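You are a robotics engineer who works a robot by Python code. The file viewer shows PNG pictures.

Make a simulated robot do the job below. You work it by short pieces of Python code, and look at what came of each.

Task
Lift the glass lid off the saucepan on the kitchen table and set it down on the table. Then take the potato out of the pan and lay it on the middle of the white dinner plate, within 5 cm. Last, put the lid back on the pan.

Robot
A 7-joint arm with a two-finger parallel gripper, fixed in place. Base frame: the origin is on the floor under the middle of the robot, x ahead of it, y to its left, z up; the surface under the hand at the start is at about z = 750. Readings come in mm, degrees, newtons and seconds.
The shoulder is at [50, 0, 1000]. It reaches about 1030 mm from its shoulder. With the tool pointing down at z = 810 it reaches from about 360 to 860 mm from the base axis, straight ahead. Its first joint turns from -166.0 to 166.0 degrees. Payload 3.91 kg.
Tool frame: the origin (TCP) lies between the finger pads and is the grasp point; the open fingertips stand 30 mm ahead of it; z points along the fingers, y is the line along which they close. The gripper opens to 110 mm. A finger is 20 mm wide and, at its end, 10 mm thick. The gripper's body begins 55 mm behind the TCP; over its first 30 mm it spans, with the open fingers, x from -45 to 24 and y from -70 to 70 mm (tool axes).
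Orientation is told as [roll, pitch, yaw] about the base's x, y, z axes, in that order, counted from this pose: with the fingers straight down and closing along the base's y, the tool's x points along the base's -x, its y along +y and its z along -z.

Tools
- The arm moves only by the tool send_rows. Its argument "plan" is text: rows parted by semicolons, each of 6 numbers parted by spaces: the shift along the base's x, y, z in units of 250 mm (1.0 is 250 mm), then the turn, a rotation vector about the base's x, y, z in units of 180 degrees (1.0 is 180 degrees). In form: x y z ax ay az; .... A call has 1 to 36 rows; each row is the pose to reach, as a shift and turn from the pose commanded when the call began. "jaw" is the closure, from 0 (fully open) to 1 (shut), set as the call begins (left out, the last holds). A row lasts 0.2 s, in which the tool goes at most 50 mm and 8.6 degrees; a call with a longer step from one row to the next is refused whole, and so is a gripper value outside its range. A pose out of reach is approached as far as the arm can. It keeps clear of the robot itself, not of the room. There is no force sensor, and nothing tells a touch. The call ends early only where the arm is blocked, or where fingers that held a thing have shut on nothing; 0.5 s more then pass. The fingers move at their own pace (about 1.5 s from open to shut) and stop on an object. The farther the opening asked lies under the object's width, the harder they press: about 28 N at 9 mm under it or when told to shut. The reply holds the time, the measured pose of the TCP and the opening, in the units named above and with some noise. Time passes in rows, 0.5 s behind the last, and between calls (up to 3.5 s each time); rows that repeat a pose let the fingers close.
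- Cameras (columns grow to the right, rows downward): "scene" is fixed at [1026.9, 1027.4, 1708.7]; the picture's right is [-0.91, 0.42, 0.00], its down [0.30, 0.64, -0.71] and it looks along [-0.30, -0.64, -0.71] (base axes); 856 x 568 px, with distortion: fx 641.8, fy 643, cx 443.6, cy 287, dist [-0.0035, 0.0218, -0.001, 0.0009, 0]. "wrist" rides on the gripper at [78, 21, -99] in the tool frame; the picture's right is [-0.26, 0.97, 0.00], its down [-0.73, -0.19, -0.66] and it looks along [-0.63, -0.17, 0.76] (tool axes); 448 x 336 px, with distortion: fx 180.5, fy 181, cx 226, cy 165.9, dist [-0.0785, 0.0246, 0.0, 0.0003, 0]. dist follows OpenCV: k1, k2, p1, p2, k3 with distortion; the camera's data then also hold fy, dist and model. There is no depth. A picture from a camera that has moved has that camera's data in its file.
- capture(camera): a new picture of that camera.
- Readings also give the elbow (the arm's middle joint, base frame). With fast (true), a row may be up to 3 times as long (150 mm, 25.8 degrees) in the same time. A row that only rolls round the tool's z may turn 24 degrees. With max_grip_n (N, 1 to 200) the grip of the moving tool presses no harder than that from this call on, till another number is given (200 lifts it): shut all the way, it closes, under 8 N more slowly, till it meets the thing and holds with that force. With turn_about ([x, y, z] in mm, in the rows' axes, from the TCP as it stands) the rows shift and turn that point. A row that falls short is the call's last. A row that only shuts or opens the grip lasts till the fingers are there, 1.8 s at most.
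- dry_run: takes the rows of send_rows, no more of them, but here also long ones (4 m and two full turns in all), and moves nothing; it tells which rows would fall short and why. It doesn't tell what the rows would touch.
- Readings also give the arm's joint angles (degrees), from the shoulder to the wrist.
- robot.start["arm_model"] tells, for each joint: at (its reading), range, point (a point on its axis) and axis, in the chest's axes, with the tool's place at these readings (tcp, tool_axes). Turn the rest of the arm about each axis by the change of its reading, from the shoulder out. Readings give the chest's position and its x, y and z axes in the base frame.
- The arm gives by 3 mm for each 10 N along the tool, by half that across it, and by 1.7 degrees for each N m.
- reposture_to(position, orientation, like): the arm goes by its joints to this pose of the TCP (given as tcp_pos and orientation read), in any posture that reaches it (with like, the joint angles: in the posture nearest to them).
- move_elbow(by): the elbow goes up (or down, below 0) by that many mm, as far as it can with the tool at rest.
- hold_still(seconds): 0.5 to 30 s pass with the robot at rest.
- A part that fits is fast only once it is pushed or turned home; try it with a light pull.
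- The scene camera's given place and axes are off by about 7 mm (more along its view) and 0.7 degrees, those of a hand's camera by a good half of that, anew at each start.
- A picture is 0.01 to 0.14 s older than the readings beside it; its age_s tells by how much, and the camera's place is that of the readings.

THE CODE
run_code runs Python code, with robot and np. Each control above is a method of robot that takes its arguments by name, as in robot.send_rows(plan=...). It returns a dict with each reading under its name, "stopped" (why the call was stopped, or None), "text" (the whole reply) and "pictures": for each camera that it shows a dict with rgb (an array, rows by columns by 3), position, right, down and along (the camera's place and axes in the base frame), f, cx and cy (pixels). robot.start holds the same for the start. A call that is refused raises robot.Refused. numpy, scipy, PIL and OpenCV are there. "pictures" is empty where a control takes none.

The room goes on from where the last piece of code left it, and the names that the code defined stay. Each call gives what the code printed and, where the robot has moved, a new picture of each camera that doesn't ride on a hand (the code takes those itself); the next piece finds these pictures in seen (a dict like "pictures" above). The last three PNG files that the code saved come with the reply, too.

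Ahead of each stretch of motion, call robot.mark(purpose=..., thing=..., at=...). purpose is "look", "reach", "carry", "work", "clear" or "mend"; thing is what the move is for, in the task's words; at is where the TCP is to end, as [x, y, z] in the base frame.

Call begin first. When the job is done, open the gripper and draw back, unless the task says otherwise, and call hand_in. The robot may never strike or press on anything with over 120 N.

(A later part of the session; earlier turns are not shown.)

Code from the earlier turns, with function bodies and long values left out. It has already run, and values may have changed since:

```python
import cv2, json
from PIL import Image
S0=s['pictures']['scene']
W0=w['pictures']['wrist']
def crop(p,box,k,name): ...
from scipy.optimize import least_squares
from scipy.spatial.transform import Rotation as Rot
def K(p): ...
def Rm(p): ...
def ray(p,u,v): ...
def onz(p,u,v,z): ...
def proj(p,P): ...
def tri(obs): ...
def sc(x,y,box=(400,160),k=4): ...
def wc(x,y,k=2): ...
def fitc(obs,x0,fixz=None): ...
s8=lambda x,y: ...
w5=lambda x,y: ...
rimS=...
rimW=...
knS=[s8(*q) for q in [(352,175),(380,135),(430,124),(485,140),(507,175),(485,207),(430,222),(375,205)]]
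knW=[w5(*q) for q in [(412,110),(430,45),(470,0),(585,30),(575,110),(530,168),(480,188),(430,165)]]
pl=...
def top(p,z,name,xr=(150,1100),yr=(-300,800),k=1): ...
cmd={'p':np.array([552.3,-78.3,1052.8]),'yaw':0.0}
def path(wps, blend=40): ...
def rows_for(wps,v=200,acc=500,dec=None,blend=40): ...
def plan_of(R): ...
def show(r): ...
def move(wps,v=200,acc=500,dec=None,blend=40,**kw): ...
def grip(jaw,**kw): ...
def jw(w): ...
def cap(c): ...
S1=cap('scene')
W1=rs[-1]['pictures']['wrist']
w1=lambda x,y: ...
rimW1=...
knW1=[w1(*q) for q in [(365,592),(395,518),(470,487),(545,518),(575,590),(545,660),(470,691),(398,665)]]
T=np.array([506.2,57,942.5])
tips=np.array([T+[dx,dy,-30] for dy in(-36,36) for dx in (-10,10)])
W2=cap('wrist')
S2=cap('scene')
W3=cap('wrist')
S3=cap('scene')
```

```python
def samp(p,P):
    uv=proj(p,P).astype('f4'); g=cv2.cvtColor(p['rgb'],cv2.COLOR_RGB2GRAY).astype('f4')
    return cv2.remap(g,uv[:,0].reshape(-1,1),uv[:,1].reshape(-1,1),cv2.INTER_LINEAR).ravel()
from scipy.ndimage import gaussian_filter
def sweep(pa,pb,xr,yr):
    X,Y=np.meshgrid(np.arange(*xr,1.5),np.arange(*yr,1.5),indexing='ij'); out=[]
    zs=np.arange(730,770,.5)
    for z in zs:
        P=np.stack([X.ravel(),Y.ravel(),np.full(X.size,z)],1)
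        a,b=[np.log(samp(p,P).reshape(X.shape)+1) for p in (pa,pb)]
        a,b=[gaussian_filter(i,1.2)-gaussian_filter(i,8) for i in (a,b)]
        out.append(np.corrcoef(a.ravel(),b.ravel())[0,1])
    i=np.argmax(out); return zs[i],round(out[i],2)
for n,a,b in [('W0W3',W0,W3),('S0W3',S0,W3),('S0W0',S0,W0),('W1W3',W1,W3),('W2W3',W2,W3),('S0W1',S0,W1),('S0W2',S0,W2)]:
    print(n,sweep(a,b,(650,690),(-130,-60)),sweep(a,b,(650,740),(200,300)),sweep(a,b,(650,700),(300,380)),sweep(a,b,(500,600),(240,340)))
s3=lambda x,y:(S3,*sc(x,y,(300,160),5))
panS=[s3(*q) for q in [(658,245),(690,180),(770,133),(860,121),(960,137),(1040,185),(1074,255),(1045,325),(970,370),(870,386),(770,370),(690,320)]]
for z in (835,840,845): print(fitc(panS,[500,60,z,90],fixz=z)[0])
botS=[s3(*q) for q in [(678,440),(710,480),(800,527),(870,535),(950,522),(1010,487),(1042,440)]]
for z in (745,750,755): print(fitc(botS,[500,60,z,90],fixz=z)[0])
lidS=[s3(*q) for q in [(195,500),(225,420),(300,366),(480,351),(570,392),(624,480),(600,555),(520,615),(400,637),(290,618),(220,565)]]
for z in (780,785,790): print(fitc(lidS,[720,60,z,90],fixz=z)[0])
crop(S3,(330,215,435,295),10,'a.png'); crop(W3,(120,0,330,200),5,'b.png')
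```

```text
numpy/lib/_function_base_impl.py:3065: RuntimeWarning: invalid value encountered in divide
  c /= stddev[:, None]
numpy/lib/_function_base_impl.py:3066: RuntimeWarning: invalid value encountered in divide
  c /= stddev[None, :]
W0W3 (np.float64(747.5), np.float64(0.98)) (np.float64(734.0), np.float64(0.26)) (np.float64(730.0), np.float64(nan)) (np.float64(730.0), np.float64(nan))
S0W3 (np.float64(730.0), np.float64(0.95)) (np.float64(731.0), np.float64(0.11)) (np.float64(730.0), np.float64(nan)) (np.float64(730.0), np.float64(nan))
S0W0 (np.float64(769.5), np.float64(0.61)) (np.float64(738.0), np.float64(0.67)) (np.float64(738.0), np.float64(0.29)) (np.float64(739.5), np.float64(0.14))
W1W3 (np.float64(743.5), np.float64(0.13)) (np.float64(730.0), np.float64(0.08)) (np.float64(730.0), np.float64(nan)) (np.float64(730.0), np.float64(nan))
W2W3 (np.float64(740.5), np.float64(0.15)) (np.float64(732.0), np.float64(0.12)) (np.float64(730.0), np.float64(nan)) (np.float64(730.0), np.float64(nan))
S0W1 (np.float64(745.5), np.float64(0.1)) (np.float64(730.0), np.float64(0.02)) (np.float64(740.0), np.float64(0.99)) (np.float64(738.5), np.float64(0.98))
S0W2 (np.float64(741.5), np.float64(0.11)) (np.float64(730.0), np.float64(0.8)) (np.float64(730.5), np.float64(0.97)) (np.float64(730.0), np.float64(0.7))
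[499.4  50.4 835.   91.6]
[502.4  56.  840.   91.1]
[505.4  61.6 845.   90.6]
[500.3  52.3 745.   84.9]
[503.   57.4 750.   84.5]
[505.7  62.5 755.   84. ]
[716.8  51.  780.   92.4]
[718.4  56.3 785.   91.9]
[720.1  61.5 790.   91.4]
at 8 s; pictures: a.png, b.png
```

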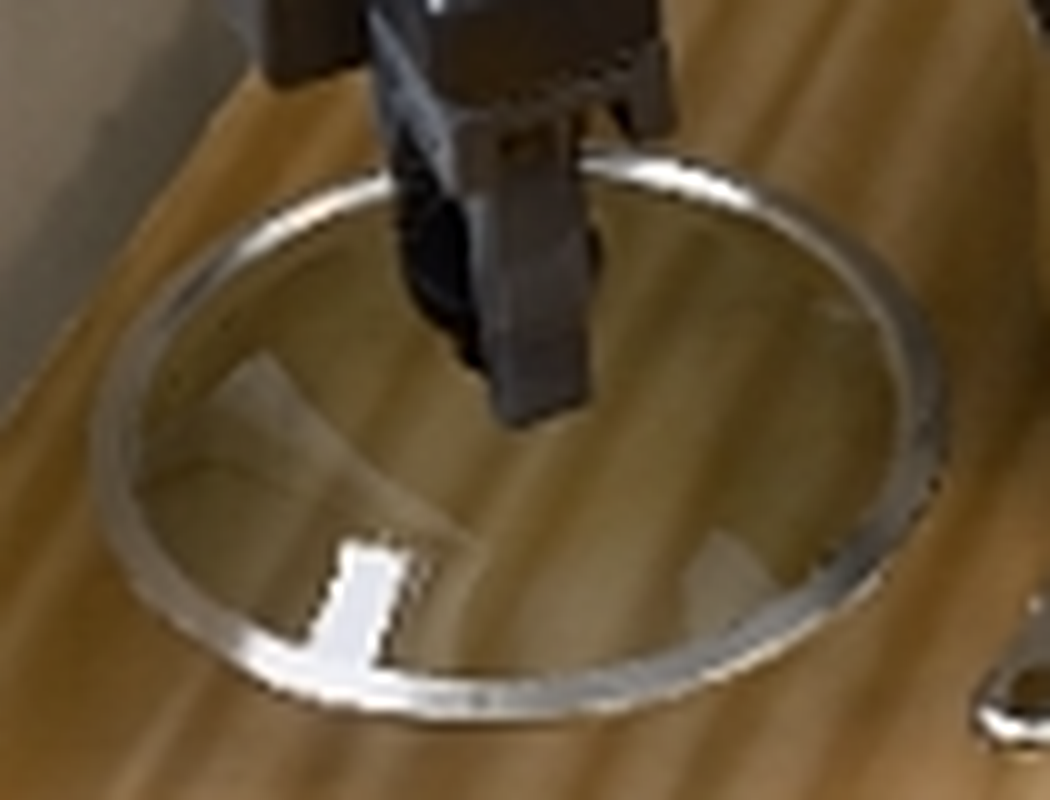

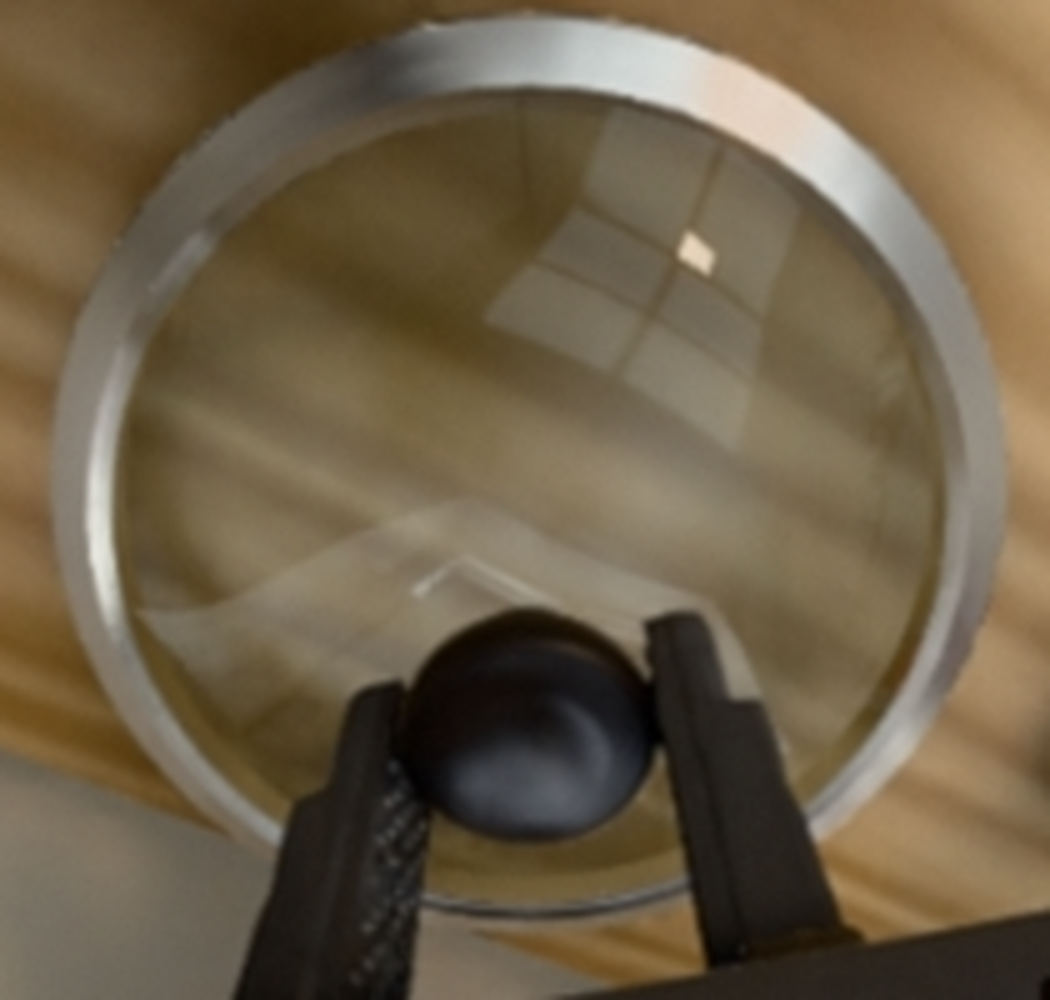

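```python
A=np.mean([cap('wrist')['rgb'].astype(float) for _ in range(3)],0)
w3=lambda x,y:(W3,*sc(x,y,(120,0),5))
rim3=[w3(*q) for q in [(52,490),(85,310),(200,140),(360,40),(530,13),(700,40),(860,145),(970,310),(1007,490),(975,660),(880,790),(560,921),(240,838),(100,670)]]
for z in (780,785,790): print(fitc(rim3,[720,60,z,90],fixz=z))
print(onz(*w3(560,872),785),onz(*w3(560,903),785),onz(*w3(560,921),785),onz(*w3(530,88),785),onz(*w3(530,100),785))
g=A[0:200,120:330]; g=np.clip((g-50)*2.6,0,255).astype('u1'); Image.fromarray(g).resize((1050,1000),Image.BICUBIC).save('b.png')
B=np.mean([cap('scene')['rgb'].astype(float) for _ in range(3)],0)
g=B[215:295,330:435]; g=np.clip((g-30)*2.4,0,255).astype('u1'); Image.fromarray(g).resize((1050,800),Image.BICUBIC).save('a.png')
```

```text
(array([722.7,  61.4, 780. ,  93.4]), array([ 0.3, -0.1,  0. ,  0.2, -0.2,  0.1, -0.6, -1.1, -0.3,  1.8,  1.2,
       -2.6,  1.1,  0.1,  0. ]))
(array([720.2,  62.1, 785. ,  90.6]), array([ 0.3, -0.1,  0. ,  0.2, -0.2,  0.1, -0.6, -1.1, -0.2,  1.8,  1.1,
       -2.5,  1. ,  0.1,  0. ]))
(array([717.7,  62.8, 790. ,  87.8]), array([ 0.3, -0.1,  0. ,  0.2, -0.2,  0.1, -0.6, -1. , -0.2,  1.7,  1.1,
       -2.4,  1. ,  0.1,  0. ]))
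[789.9243086   50.74800345 785.        ] [800.46026766  48.14724857 785.        ] [806.90009265  46.55815604 785.        ] [640.83117627  83.35672759 785.        ] [642.16769117  82.99648114 785.        ]
at 8 s; pictures: b.png, a.png
```

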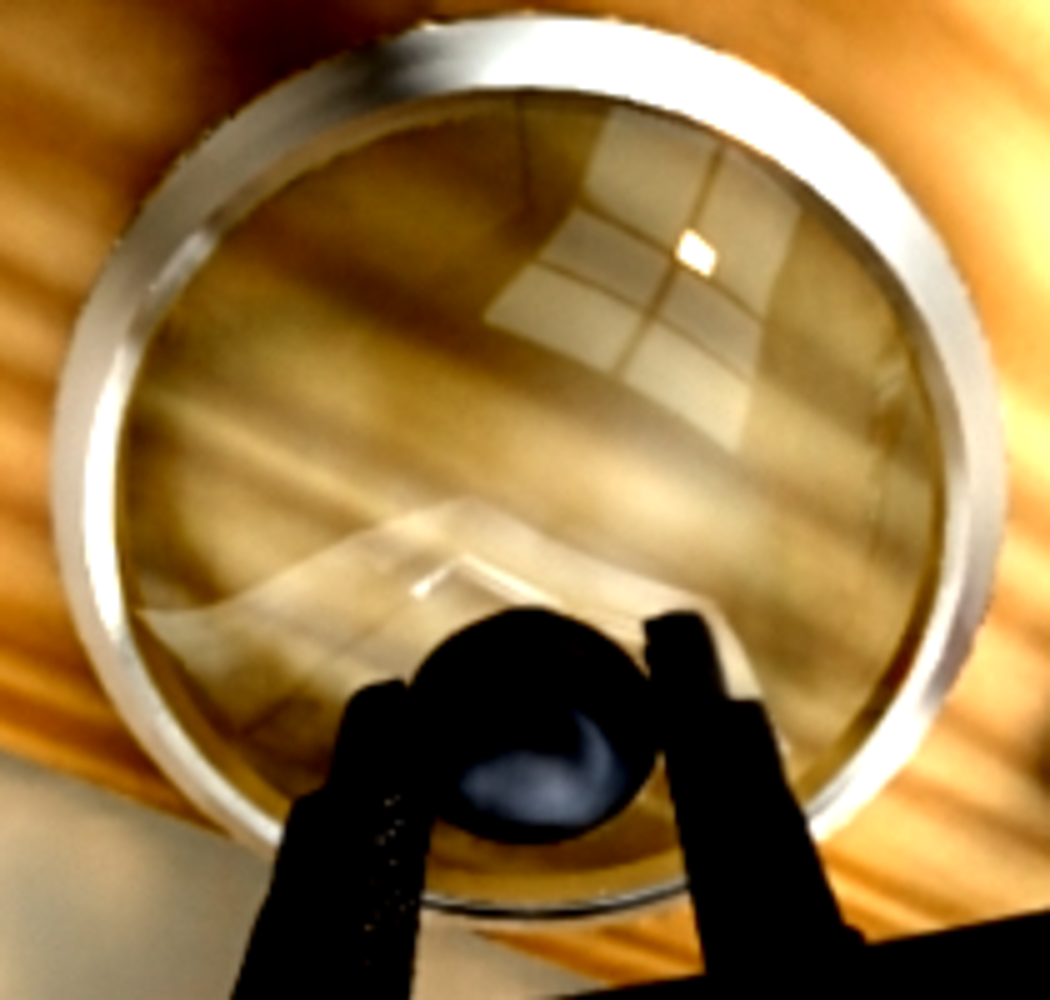

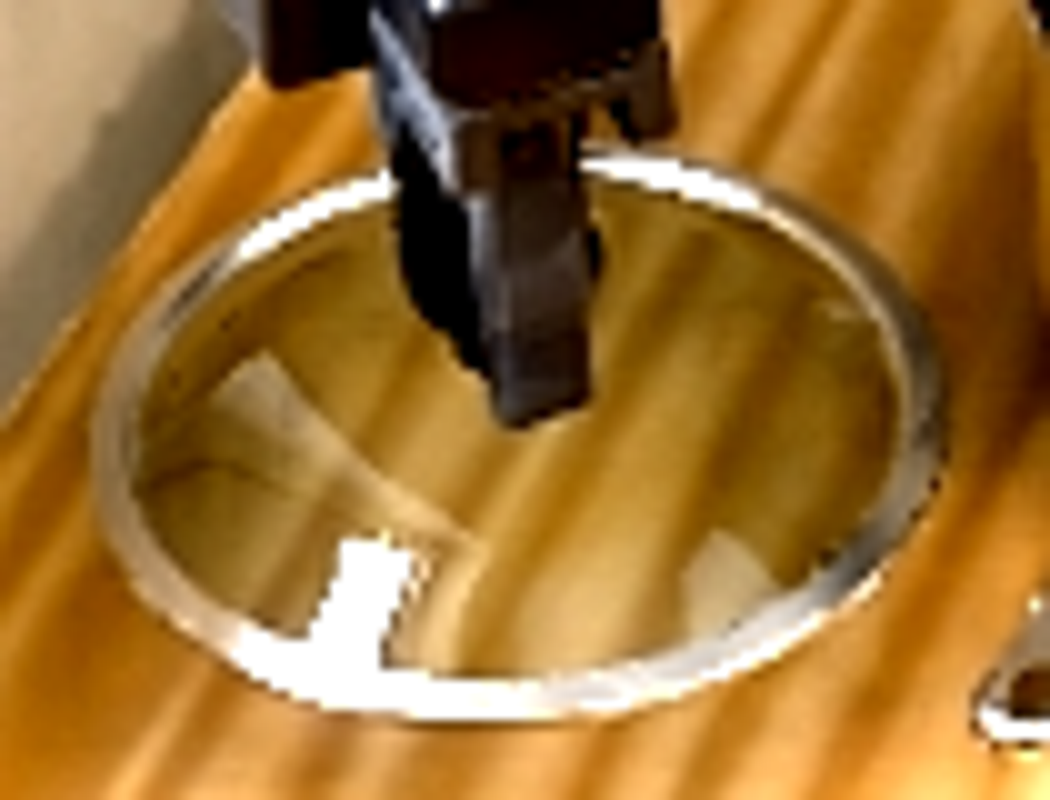

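```python
robot.mark(purpose='carry',thing='glass lid',at=[718,63,817])
r=move([[720,63,815,0]],v=60,acc=300,dec=100)
W4=cap('wrist'); S4=cap('scene'); print(W4['position'])
print(sweep(W3,W4,(650,690),(-110,-50)),sweep(W0,W4,(650,690),(-110,-50)),sweep(W3,W4,(690,740),(180,260)))
crop(W4,(120,0,330,200),5,'b.png'); crop(S4,(300,160,530,320),5,'a.png')
```

```text
{'stopped': None, 'time': 9.1, 'tcp_pos': [717.5, 63.7, 815.2], 'orientation': [0.0, 0.1, 0.0], 'width': 40.3, 'joint angles': [-3.8, 48.2, 2.5, 82.0, -2.5, 49.9, 7.0]}
[639.2  85.2 915.4]
(np.float64(730.0), np.float64(0.96)) (np.float64(738.5), np.float64(0.96)) (np.float64(731.5), np.float64(0.75))
at 9 s; pictures: scene, b.png, a.png
```

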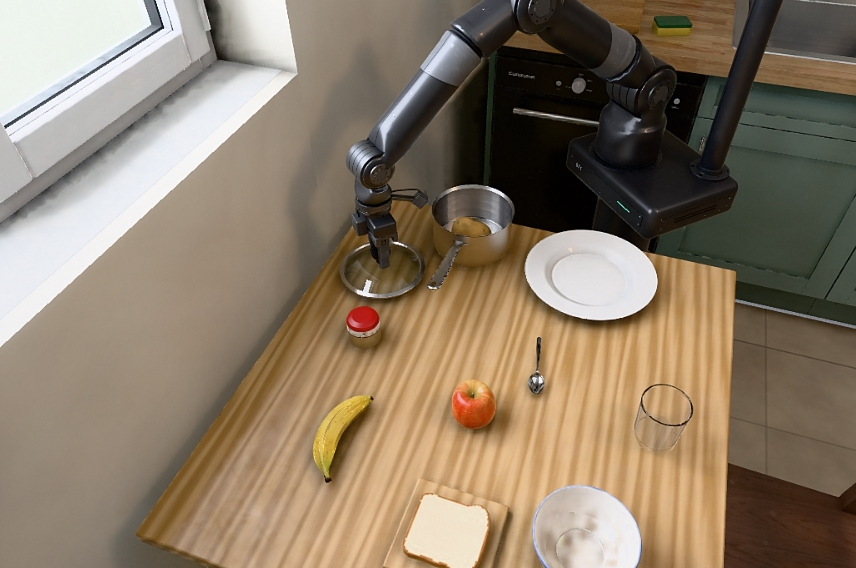

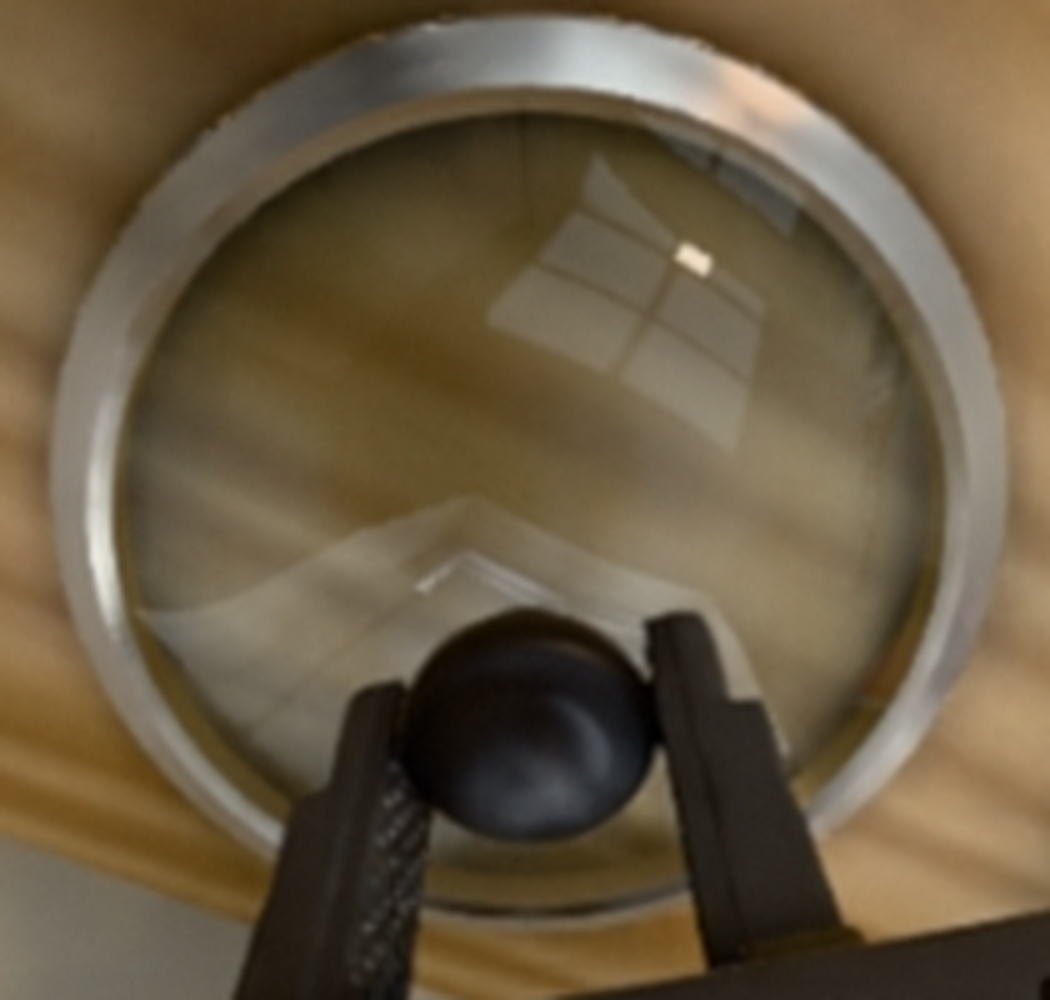

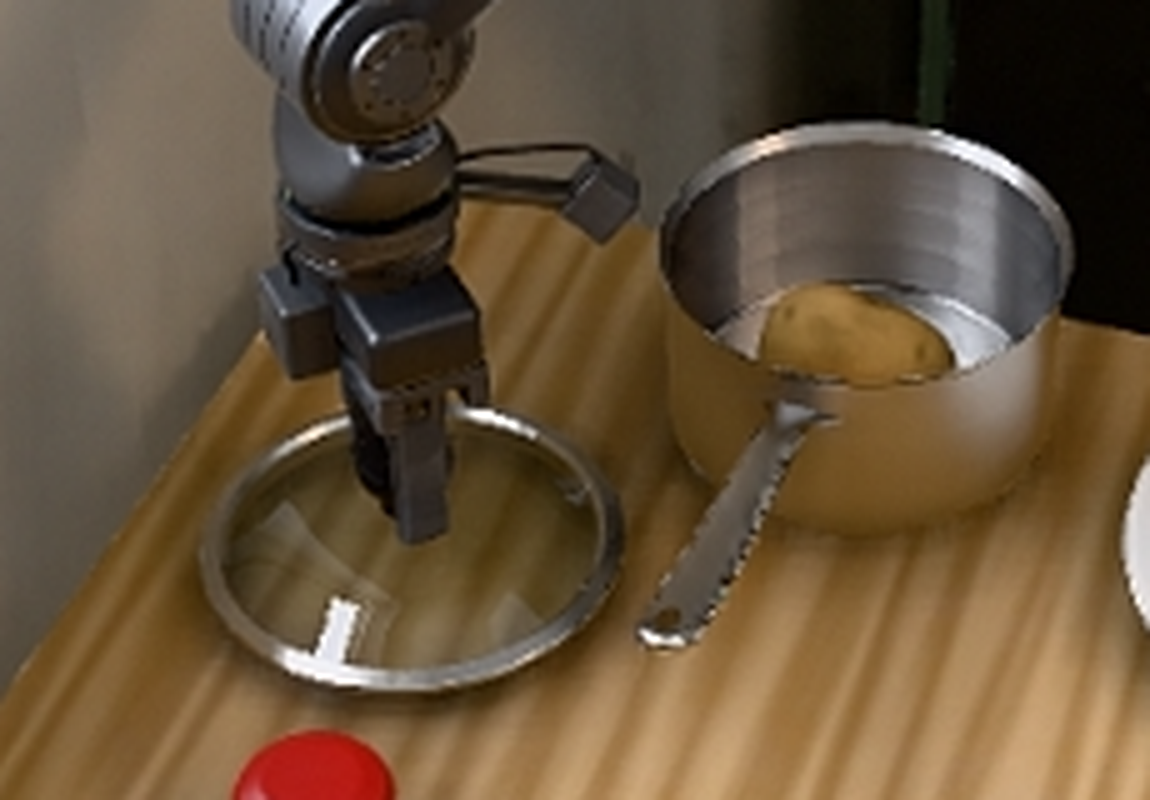

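```python
robot.mark(purpose='carry',thing='glass lid',at=[718,63,813])
r=move([[720,63,811,0]],v=20,acc=100)
W5=cap('wrist'); S5=cap('scene'); print(W5['position'])
def shift(a,b,box):
    x0,y0,x1,y1=box; ga,gb=[cv2.cvtColor(p['rgb'],cv2.COLOR_RGB2GRAY).astype('f4') for p in (a,b)]
    t=ga[y0:y1,x0:x1]; m=16; X0=max(x0-m,0);Y0=max(y0-m,0); res=cv2.matchTemplate(gb[Y0:y1+m,X0:x1+m],t,cv2.TM_CCOEFF_NORMED); _,_,_,l=cv2.minMaxLoc(res)
    M=np.array([[1,0,X0+l[0]],[0,1,Y0+l[1]]],'f4'); c,M=cv2.findTransformECC(t,gb,M,cv2.MOTION_TRANSLATION,(3,100,1e-5),None,1)
    return round(float(M[0,2]-x0),2),round(float(M[1,2]-y0),2),round(c,2)
print('hand',shift(S3,S4,(362,190,395,228)),shift(S4,S5,(362,202,395,240)))
print('lid',shift(S3,S4,(345,270,420,292)),shift(S4,S5,(345,281,420,303)))
print('knob in wrist',shift(W3,W4,(210,115,240,135)),shift(W4,W5,(210,115,240,135)))
print('rim in wrist',shift(W3,W4,(290,30,330,130)),shift(W4,W5,(290,30,330,130)),shift(W3,W4,(122,50,160,150)),shift(W4,W5,(122,50,160,150)))
print('jar',shift(W4,W5,(360,150,430,200)))
crop(W5,(0,0,448,336),2,'b.png'); crop(S5,(300,160,530,320),5,'a.png')
```

```text
{'stopped': None, 'time': 9.7, 'tcp_pos': [718.0, 63.1, 813.9], 'orientation': [0.0, 0.1, 0.0], 'width': 40.3, 'joint angles': [-3.8, 48.5, 2.5, 81.9, -2.5, 49.8, 7.0]}
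[640.5  85.1 914.8]
hand (0.8, 12.89, 0.91) (-0.07, 0.69, 0.95)
lid (1.3, 10.76, 0.84) (0.01, 0.62, 0.98)
knob in wrist (0.09, 0.07, 0.99) (0.01, -0.01, 1.0)
rim in wrist (-0.27, 0.35, 0.84) (0.12, 0.13, 1.0) (-0.12, -0.09, 0.89) (-0.04, 0.19, 1.0)
jar (1.27, 1.0, 1.0)
at 10 s; pictures: scene, b.png, a.png
```

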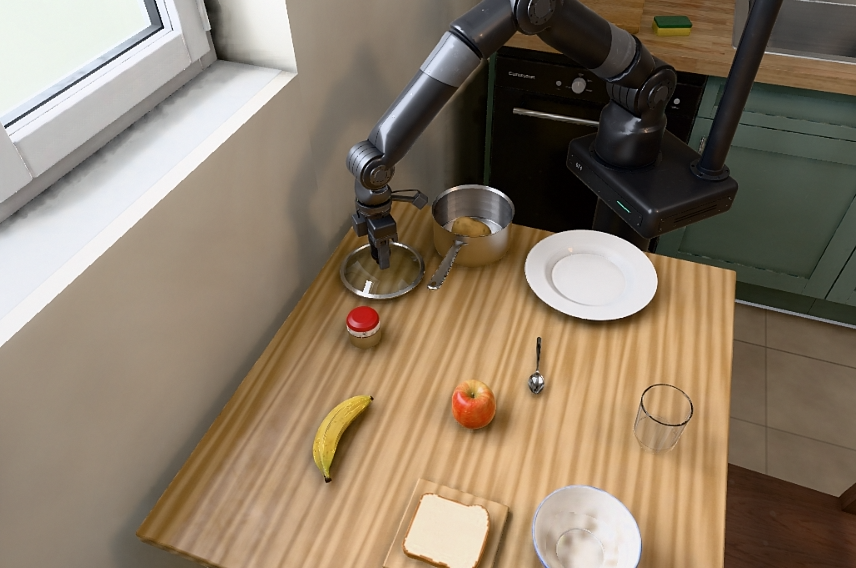

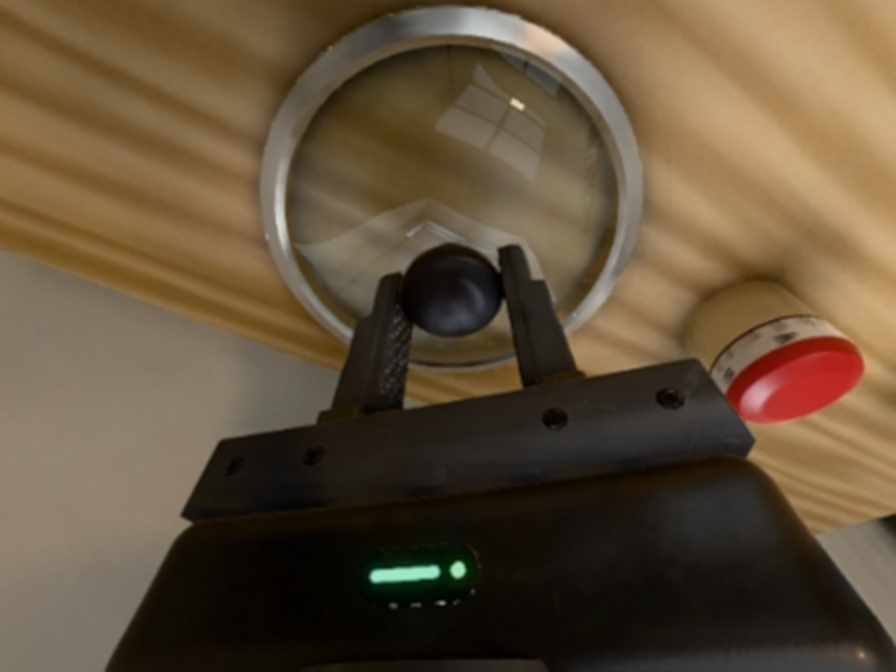

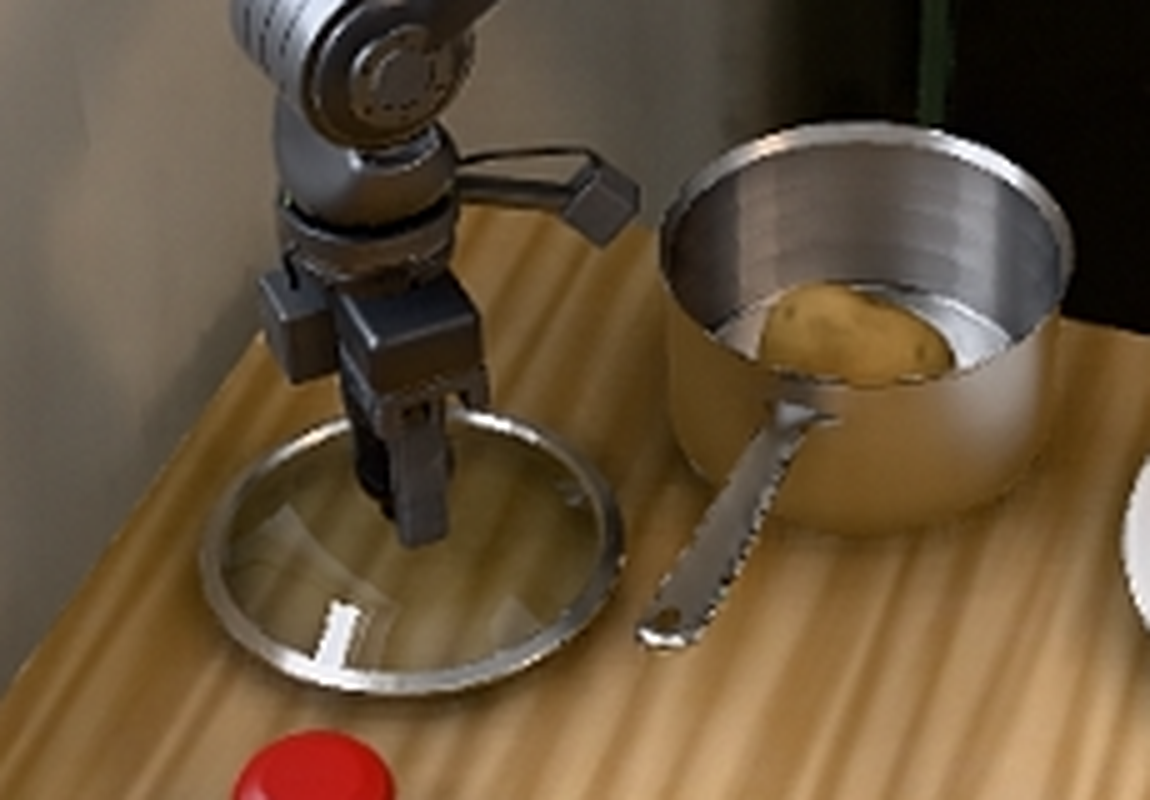

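```python
robot.mark(purpose='clear',thing='glass lid',at=[718,63,814])
r=grip(jw(62))
W6=cap('wrist'); S6=cap('scene')
print('lid shift',shift(S5,S6,(345,281,420,303)))
assert r['width']>55
robot.mark(purpose='reach',thing='potato',at=[505,60,790])
r=move([[720,63,905,0],[505,60,905,-47],[505,60,888,-47]],v=200,acc=450,blend=[45,17],jaw=jw(92))
W7=cap('wrist'); S7=cap('scene'); print(W7['position'])
crop(W7,(0,0,448,336),2,'b.png'); crop(S7,(330,100,550,310),5,'a.png'); top(W7,772,'c.png',(400,620),(-50,170),4)
```

```text
{'stopped': None, 'time': 10.7, 'tcp_pos': [718.4, 62.9, 811.8], 'orientation': [0.0, 0.1, 0.0], 'width': 62.0, 'joint angles': [-3.8, 48.7, 2.5, 81.9, -2.5, 49.5, 7.0]}
lid shift (-0.02, 0.01, 1.0)
{'stopped': None, 'time': 13.6, 'tcp_pos': [503.6, 60.2, 888.2], 'orientation': [0.2, -0.1, -46.8], 'width': 92.1, 'joint angles': [-14.3, 19.6, -7.8, 122.2, 4.4, 38.3, 50.3]}
[464.2 132.6 987.2]
at 14 s; pictures: scene, b.png, a.png, c.png
```

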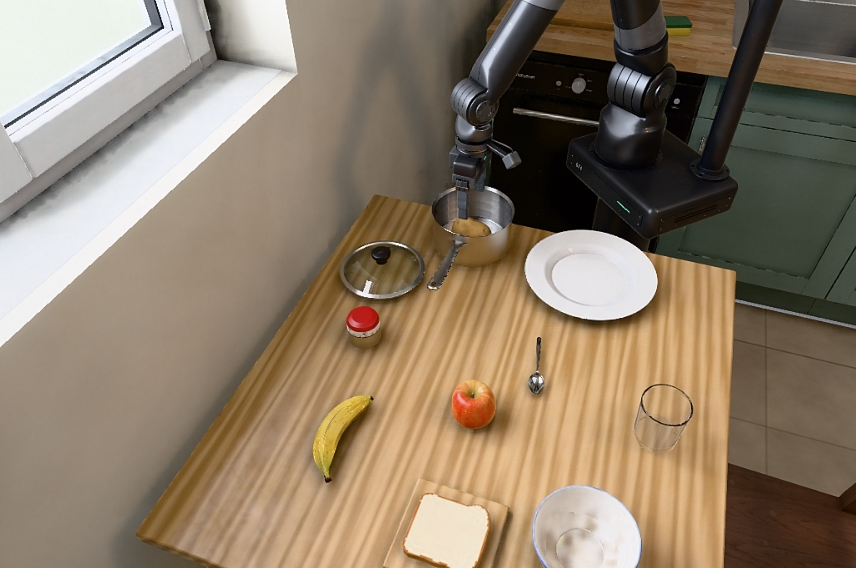

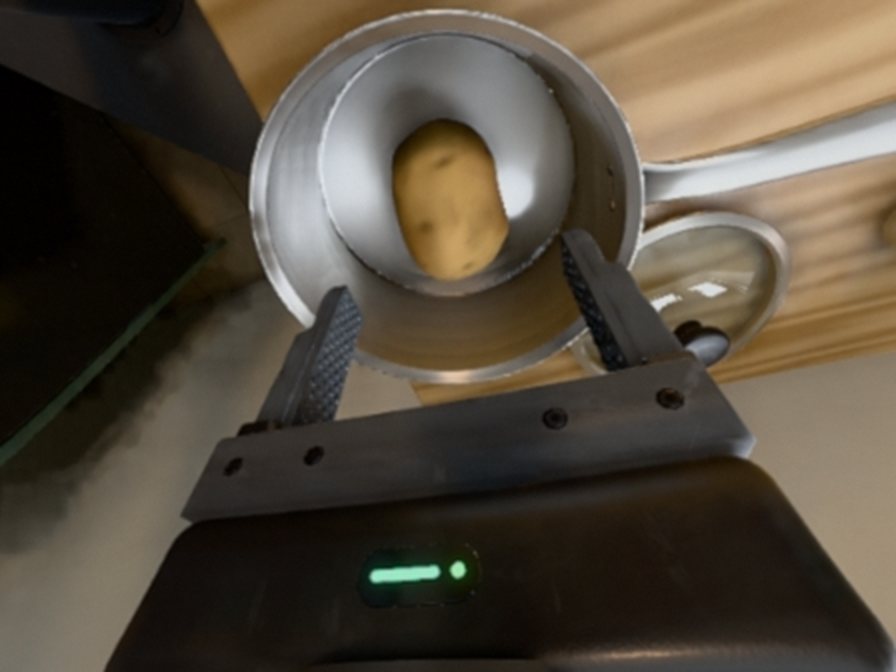

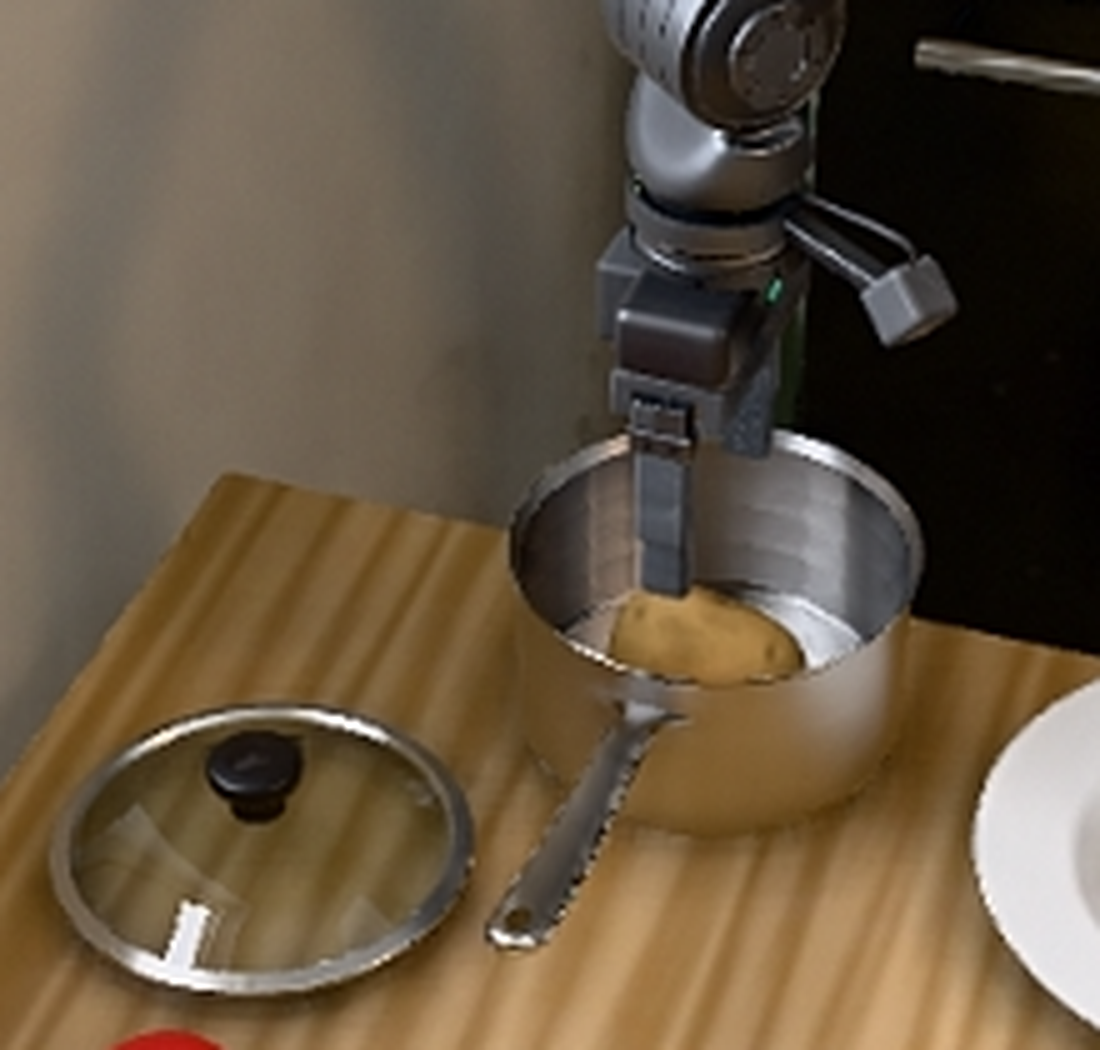

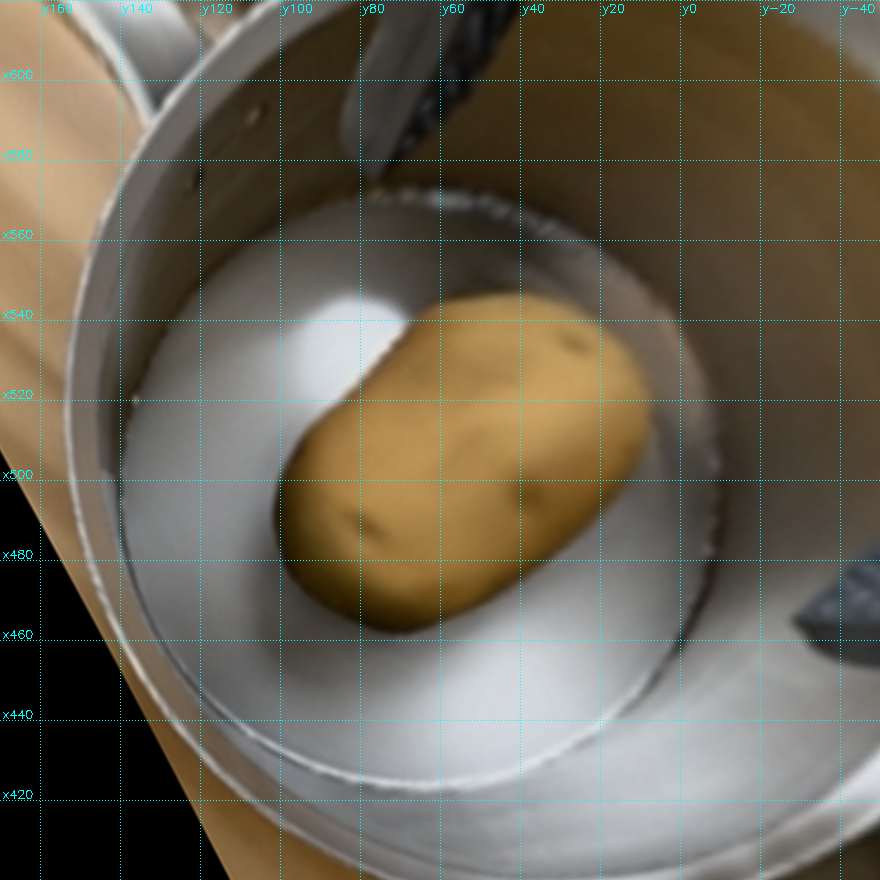

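```python
def t7(c,r,p=None,z=772):
    p=p or W7; return (p,*proj(p,[620-r/4,170-c/4,z])[0])
s7=lambda x,y:(S7,*sc(x,y,(330,100),5))
print('eye1',tri([t7(527,492),t7(485,463,W1,778)]))
print('eye2',tri([t7(362,525),t7(335,512,W1,778)]),tri([t7(362,525),s7(768,652)]))
print('eye3',tri([t7(575,342),s7(637,612)]))
w7=lambda x,y:(W7,*wc(x,y))
rim7=[w7(*q) for q in [(249,200),(266,122),(320,50),(385,17),(445,9),(520,25),(590,72),(630,135),(644,200),(634,262),(530,366),(450,384),(375,370),(300,320),(262,262)]]
for z in (832,836,840): print(fitc(rim7,[500,60,z,90],fixz=z)[0])
fl=[t7(*q) for q in [(121,490),(205,285),(420,190),(630,280),(722,490),(635,700),(425,790),(205,700)]]
for z in (745,750,755): print('floor',fitc(fl,[500,60,z,90],fixz=z)[0])
po=[t7(*q) for q in [(272,510),(300,435),(360,382),(430,307),(510,291),(590,312),(640,365),(651,425),(620,495),(550,562),(470,612),(400,633),(330,612),(288,565)]]
po1=[t7(*q,p=W1,z=778) for q in [(269,500),(295,415),(360,358),(615,430),(590,490),(530,555),(450,610),(390,626),(320,602),(280,555)]]
poS=[s3(*q) for q in [(760,350),(768,312),(795,290),(830,283),(880,297),(930,325),(954,360)]]
def eres(x):
    R=Rot.from_euler('z',x[6],degrees=True).as_matrix(); out=[]
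    for ob in po+po1+poS:
        o,d=ray(*ob); 
        if ob[0] is S3: o=o+[0,2,-3]
        o=R.T@(o-x[:3])/x[3:6]; d=R.T@d/x[3:6]; d/=np.linalg.norm(d); out.append((np.linalg.norm(o-d*(o@d))-1)*35)
    return out+[x[2]-x[5]-747]
e=least_squares(eres,[505,58,772,50,33,25,-50]); print(e.x.round(1),np.round(e.fun,1))
# plate from the wrist pictures on the way, and the scene
plW=[(W1,*wc(*q)) for q in [(634,2),(670,26),(725,38),(790,28),(848,3)]]+[(W2,*wc(*q)) for q in [(658,2),(700,33),(770,47),(840,37),(893,20)]]
print('plate',fitc(pl+plW,[330,275,770,136]))
print('well',fitc([(S0,*sc(*q)) for q in [(608,460),(640,395),(735,372),(850,405),(905,490),(880,555),(790,583),(670,548)]],[330,275,752,75],fixz=752)[0])
```

```text
eye1 (array([493.4,  53.2, 808.5]), [np.float64(2.1), np.float64(2.1)])
eye2 (array([486.2,  86. , 799.5]), [np.float64(0.6), np.float64(0.6)]) (array([487.4,  84.2, 796.2]), [np.float64(1.8), np.float64(1.8)])
eye3 (array([528.1,  36. , 796.1]), [np.float64(2.2), np.float64(2.2)])
[503.2  55.9 832.   92. ]
[502.2  57.9 836.   89.7]
[501.2  59.9 840.   87.3]
floor [501.3  56.3 745.   84.3]
floor [500.6  57.9 750.   82.5]
floor [499.8  59.5 755.   80.8]
[504.3  58.3 775.7  48.6  33.4  28.2 -53.6] [ 0.2 -0.8 -4.4  1.8  0.6 -0.6  0.4  2.1  2.   0.5  1.6  2.8  0.7 -0.6
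  0.9  2.6  0.2 -1.1 -1.7 -2.7 -0.4  0.8 -0.7 -0.3 -1.3 -0.7  0.6  1.
 -2.4 -2.1 -1.7  0.5]
plate (array([336.8, 275.2, 777.4, 137.7]), array([-1. , -4.5, -3.5, -1.8,  2. ,  0.9,  0.9, -0.4,  0.6,  0.1, -2.4,
       -6. ,  2. ,  2.1,  1.1, -0.1, -1.1,  3. ,  3.3,  1.9,  1.3,  1.9,
        0. ]))
well [331.3 271.6 752.   79.6]
at 14 s; pictures: none, as the robot has not moved
```

```python
robot.mark(purpose='reach',thing='potato',at=[504,58.5,790])
r=move([[505.5,58.5,850,-51],[505.5,58.5,790,-51]],v=130,acc=400,dec=250,blend=15)
r=grip(1.0,max_grip_n=16)
W8=cap('wrist'); S8=cap('scene'); print(W8['position'])
crop(W8,(0,0,448,336),2,'b.png'); crop(S8,(330,100,550,310),5,'a.png')
```

```text
{'stopped': None, 'time': 15.1, 'tcp_pos': [503.0, 57.5, 791.1], 'orientation': [0.1, 0.0, -50.8], 'width': 92.1, 'joint angles': [-12.8, 31.0, -6.6, 123.8, 8.1, 25.4, 50.8]}
{'stopped': None, 'time': 17.6, 'tcp_pos': [503.2, 58.0, 789.8], 'orientation': [0.2, 0.0, -51.0], 'width': 65.7, 'joint angles': [-12.7, 31.0, -6.5, 123.9, 8.1, 25.3, 50.7]}
[470.9 130.5 889.4]
at 18 s; pictures: scene, b.png, a.png
```

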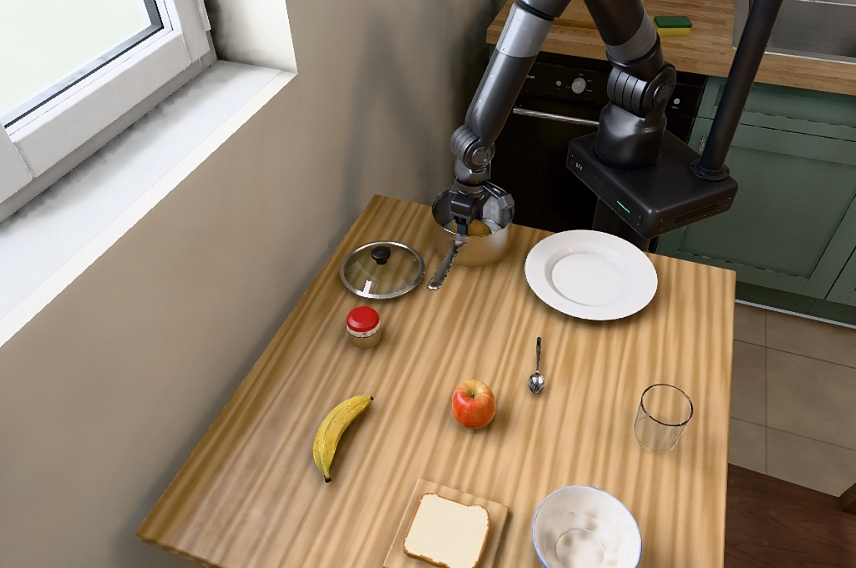

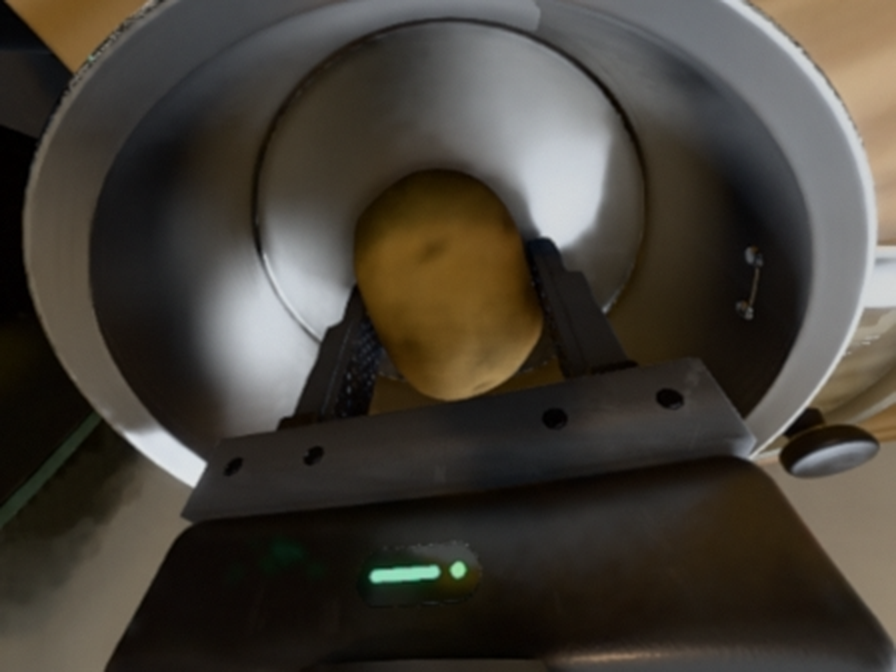

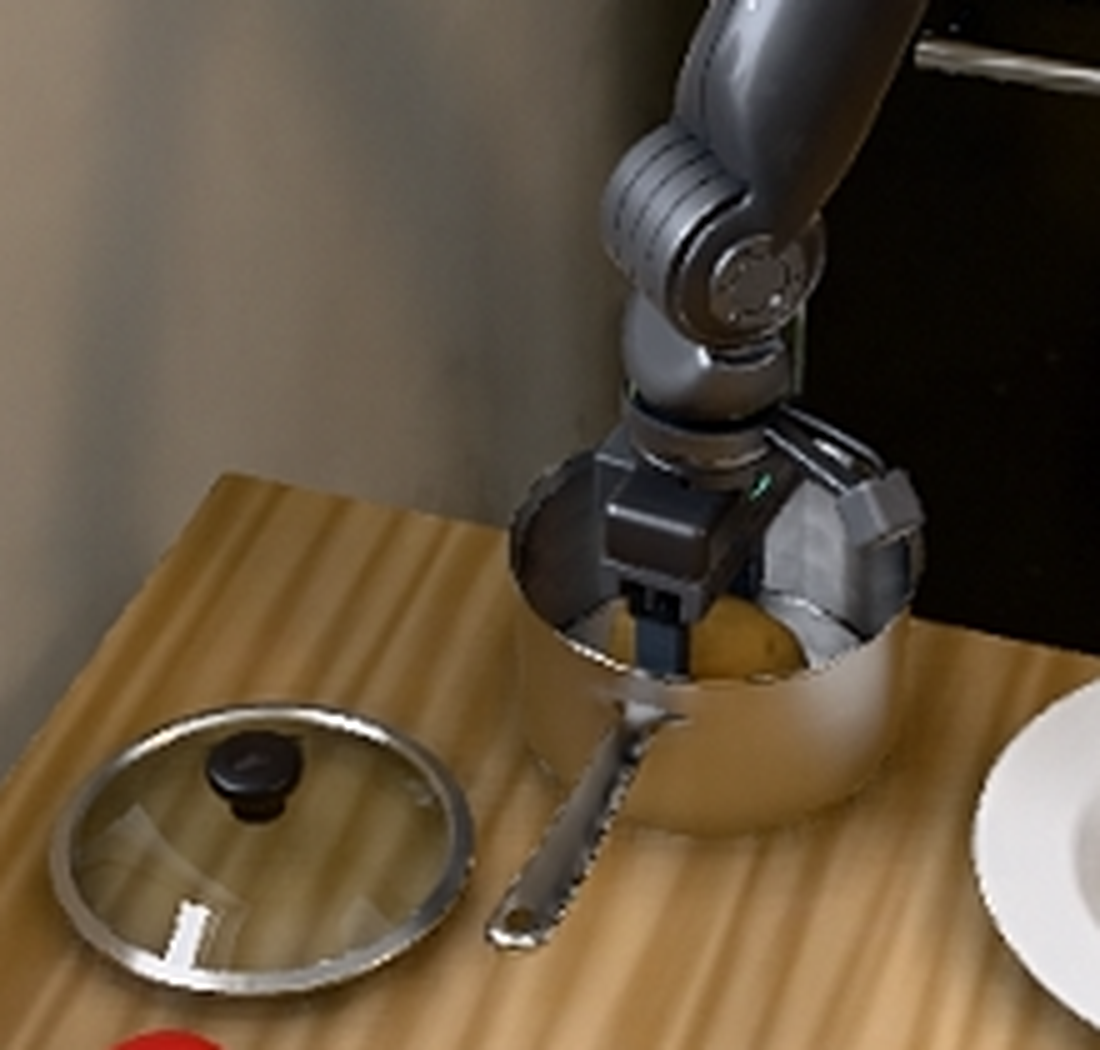

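```python
wps=[[505.5,58.5,930,-51],[334,274,930,-15],[334,274,812,-15]]
print(robot.dry_run(plan=plan_of(np.array(wps+[[334,274,788,-15]])))['text'])
robot.mark(purpose='carry',thing='potato',at=[333,274,793])
r=move(wps,v=190,acc=400,dec=350,blend=[45,60])
W9=cap('wrist'); S9=cap('scene'); print(W9['position'])
crop(W9,(0,0,448,336),2,'b.png'); crop(S9,(420,150,680,340),4,'a.png')
```

```text
every row is in reach
{'stopped': None, 'time': 21.3, 'tcp_pos': [330.0, 272.9, 812.3], 'orientation': [-0.2, 0.3, -14.9], 'width': 65.3, 'joint angles': [-39.4, 23.0, 5.3, 134.3, -4.9, 23.0, 63.8]}
[259.9 313.2 912.5]
at 21 s; pictures: scene, b.png, a.png
```

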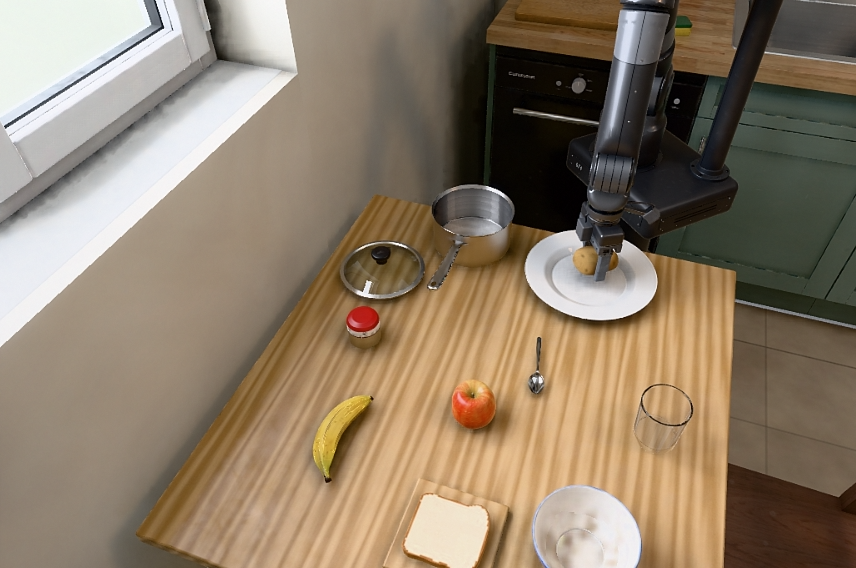

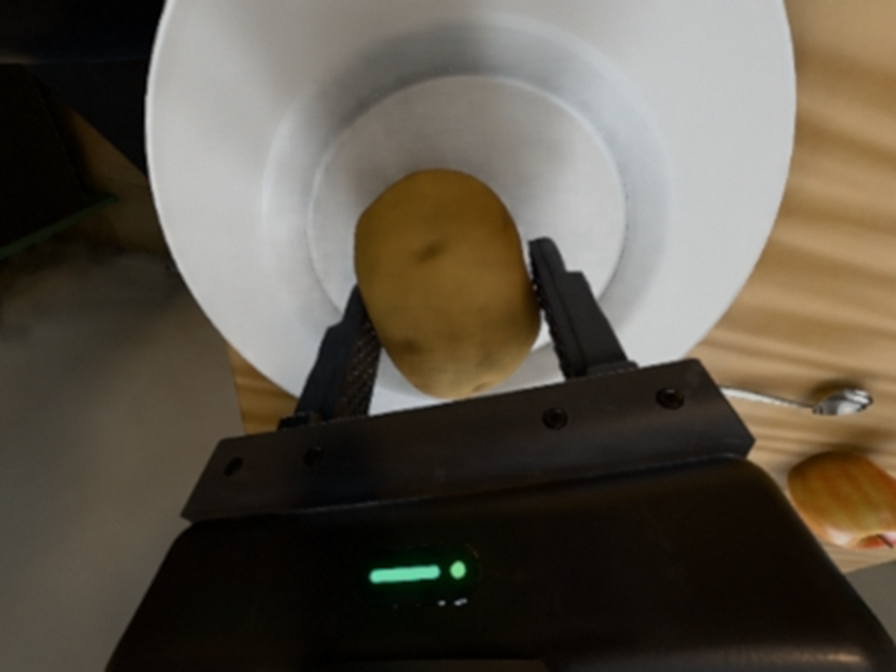

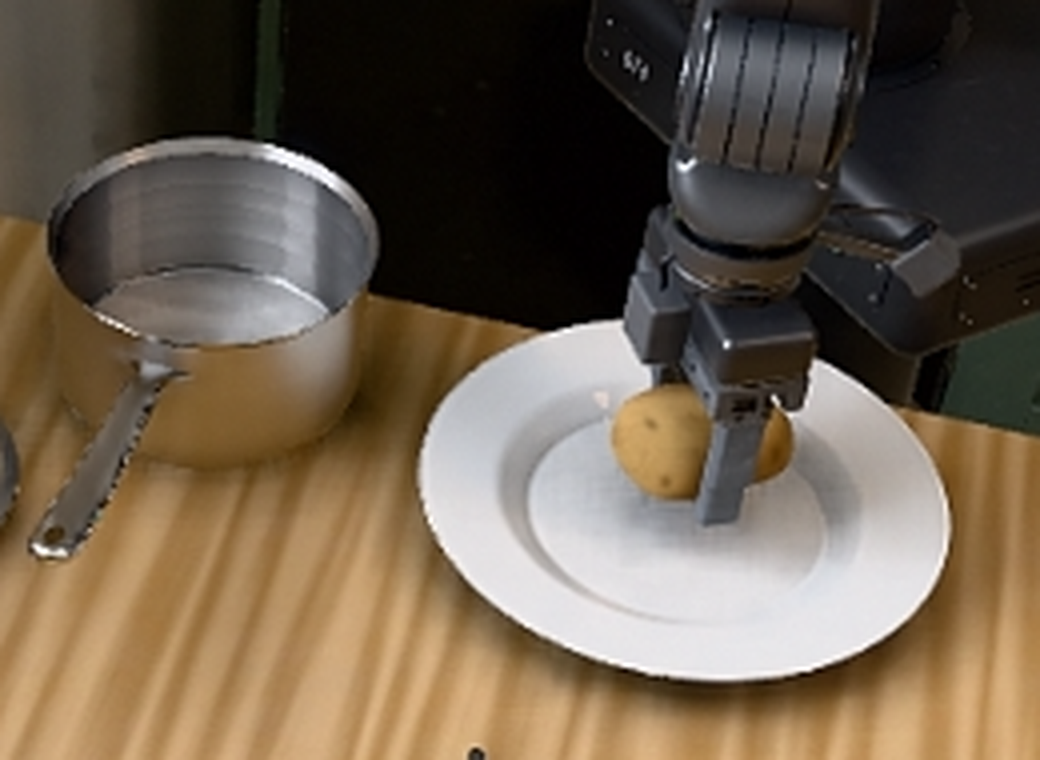

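```python
w9=lambda x,y:(W9,*wc(x,y))
well9=[w9(*q) for q in [(308,225),(322,160),(380,98),(470,74),(550,93),(608,150),(626,215),(613,275),(320,283)]]
wellS=[(S0,*sc(*q)) for q in [(608,460),(640,395),(735,372),(850,405),(905,490),(880,555),(790,583),(670,548)]]
rim9=[w9(*q) for q in [(166,3),(145,115),(165,240),(228,340),(295,395),(700,342),(765,245),(796,110),(784,5)]]
print(fitc(well9+wellS,[330,275,752,78])); print(fitc(rim9+pl,[330,275,775,137])); print(fitc(rim9+plW,[330,275,775,137]))
for z in (745,750,755): print(fitc(well9,[330,275,z,78],fixz=z)[0])
```

```text
(array([337.3, 275.2, 757.7,  77. ]), array([-2.3, -1.8, -1.9, -2.3, -1.9, -2. , -1.8, -1.9, -1.3, -0.9,  2.7,
        2.1,  3.5,  2.2,  5.4,  3.6, -1.3,  0. ]))
(array([334.2, 274.4, 773.6, 134.5]), array([-6.5, -5.9, -4.4, -3.4, -1.9,  0.8, -1.3, -2.8, -3.7,  3.7,  1.2,
        2.5,  4.1,  7.2,  4.9,  3.5,  1.4,  2.1,  1.6, -0.3, -2.8,  0. ]))
(array([340.7, 273.5, 770.4, 135.2]), array([ 0.3,  0.4,  0.7, -0.3, -0.5, -0.4, -0.8, -0.4, -0.2, -1.2, -0.8,
       -0.7, -0.4, -0. , -0.4,  0.4,  0.2,  1.2,  2.9,  0. ]))
[344.  271.8 745.   81.4]
[341.5 273.1 750.   79. ]
[339.  274.3 755.   76.5]
at 21 s; pictures: none, as the robot has not moved
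```

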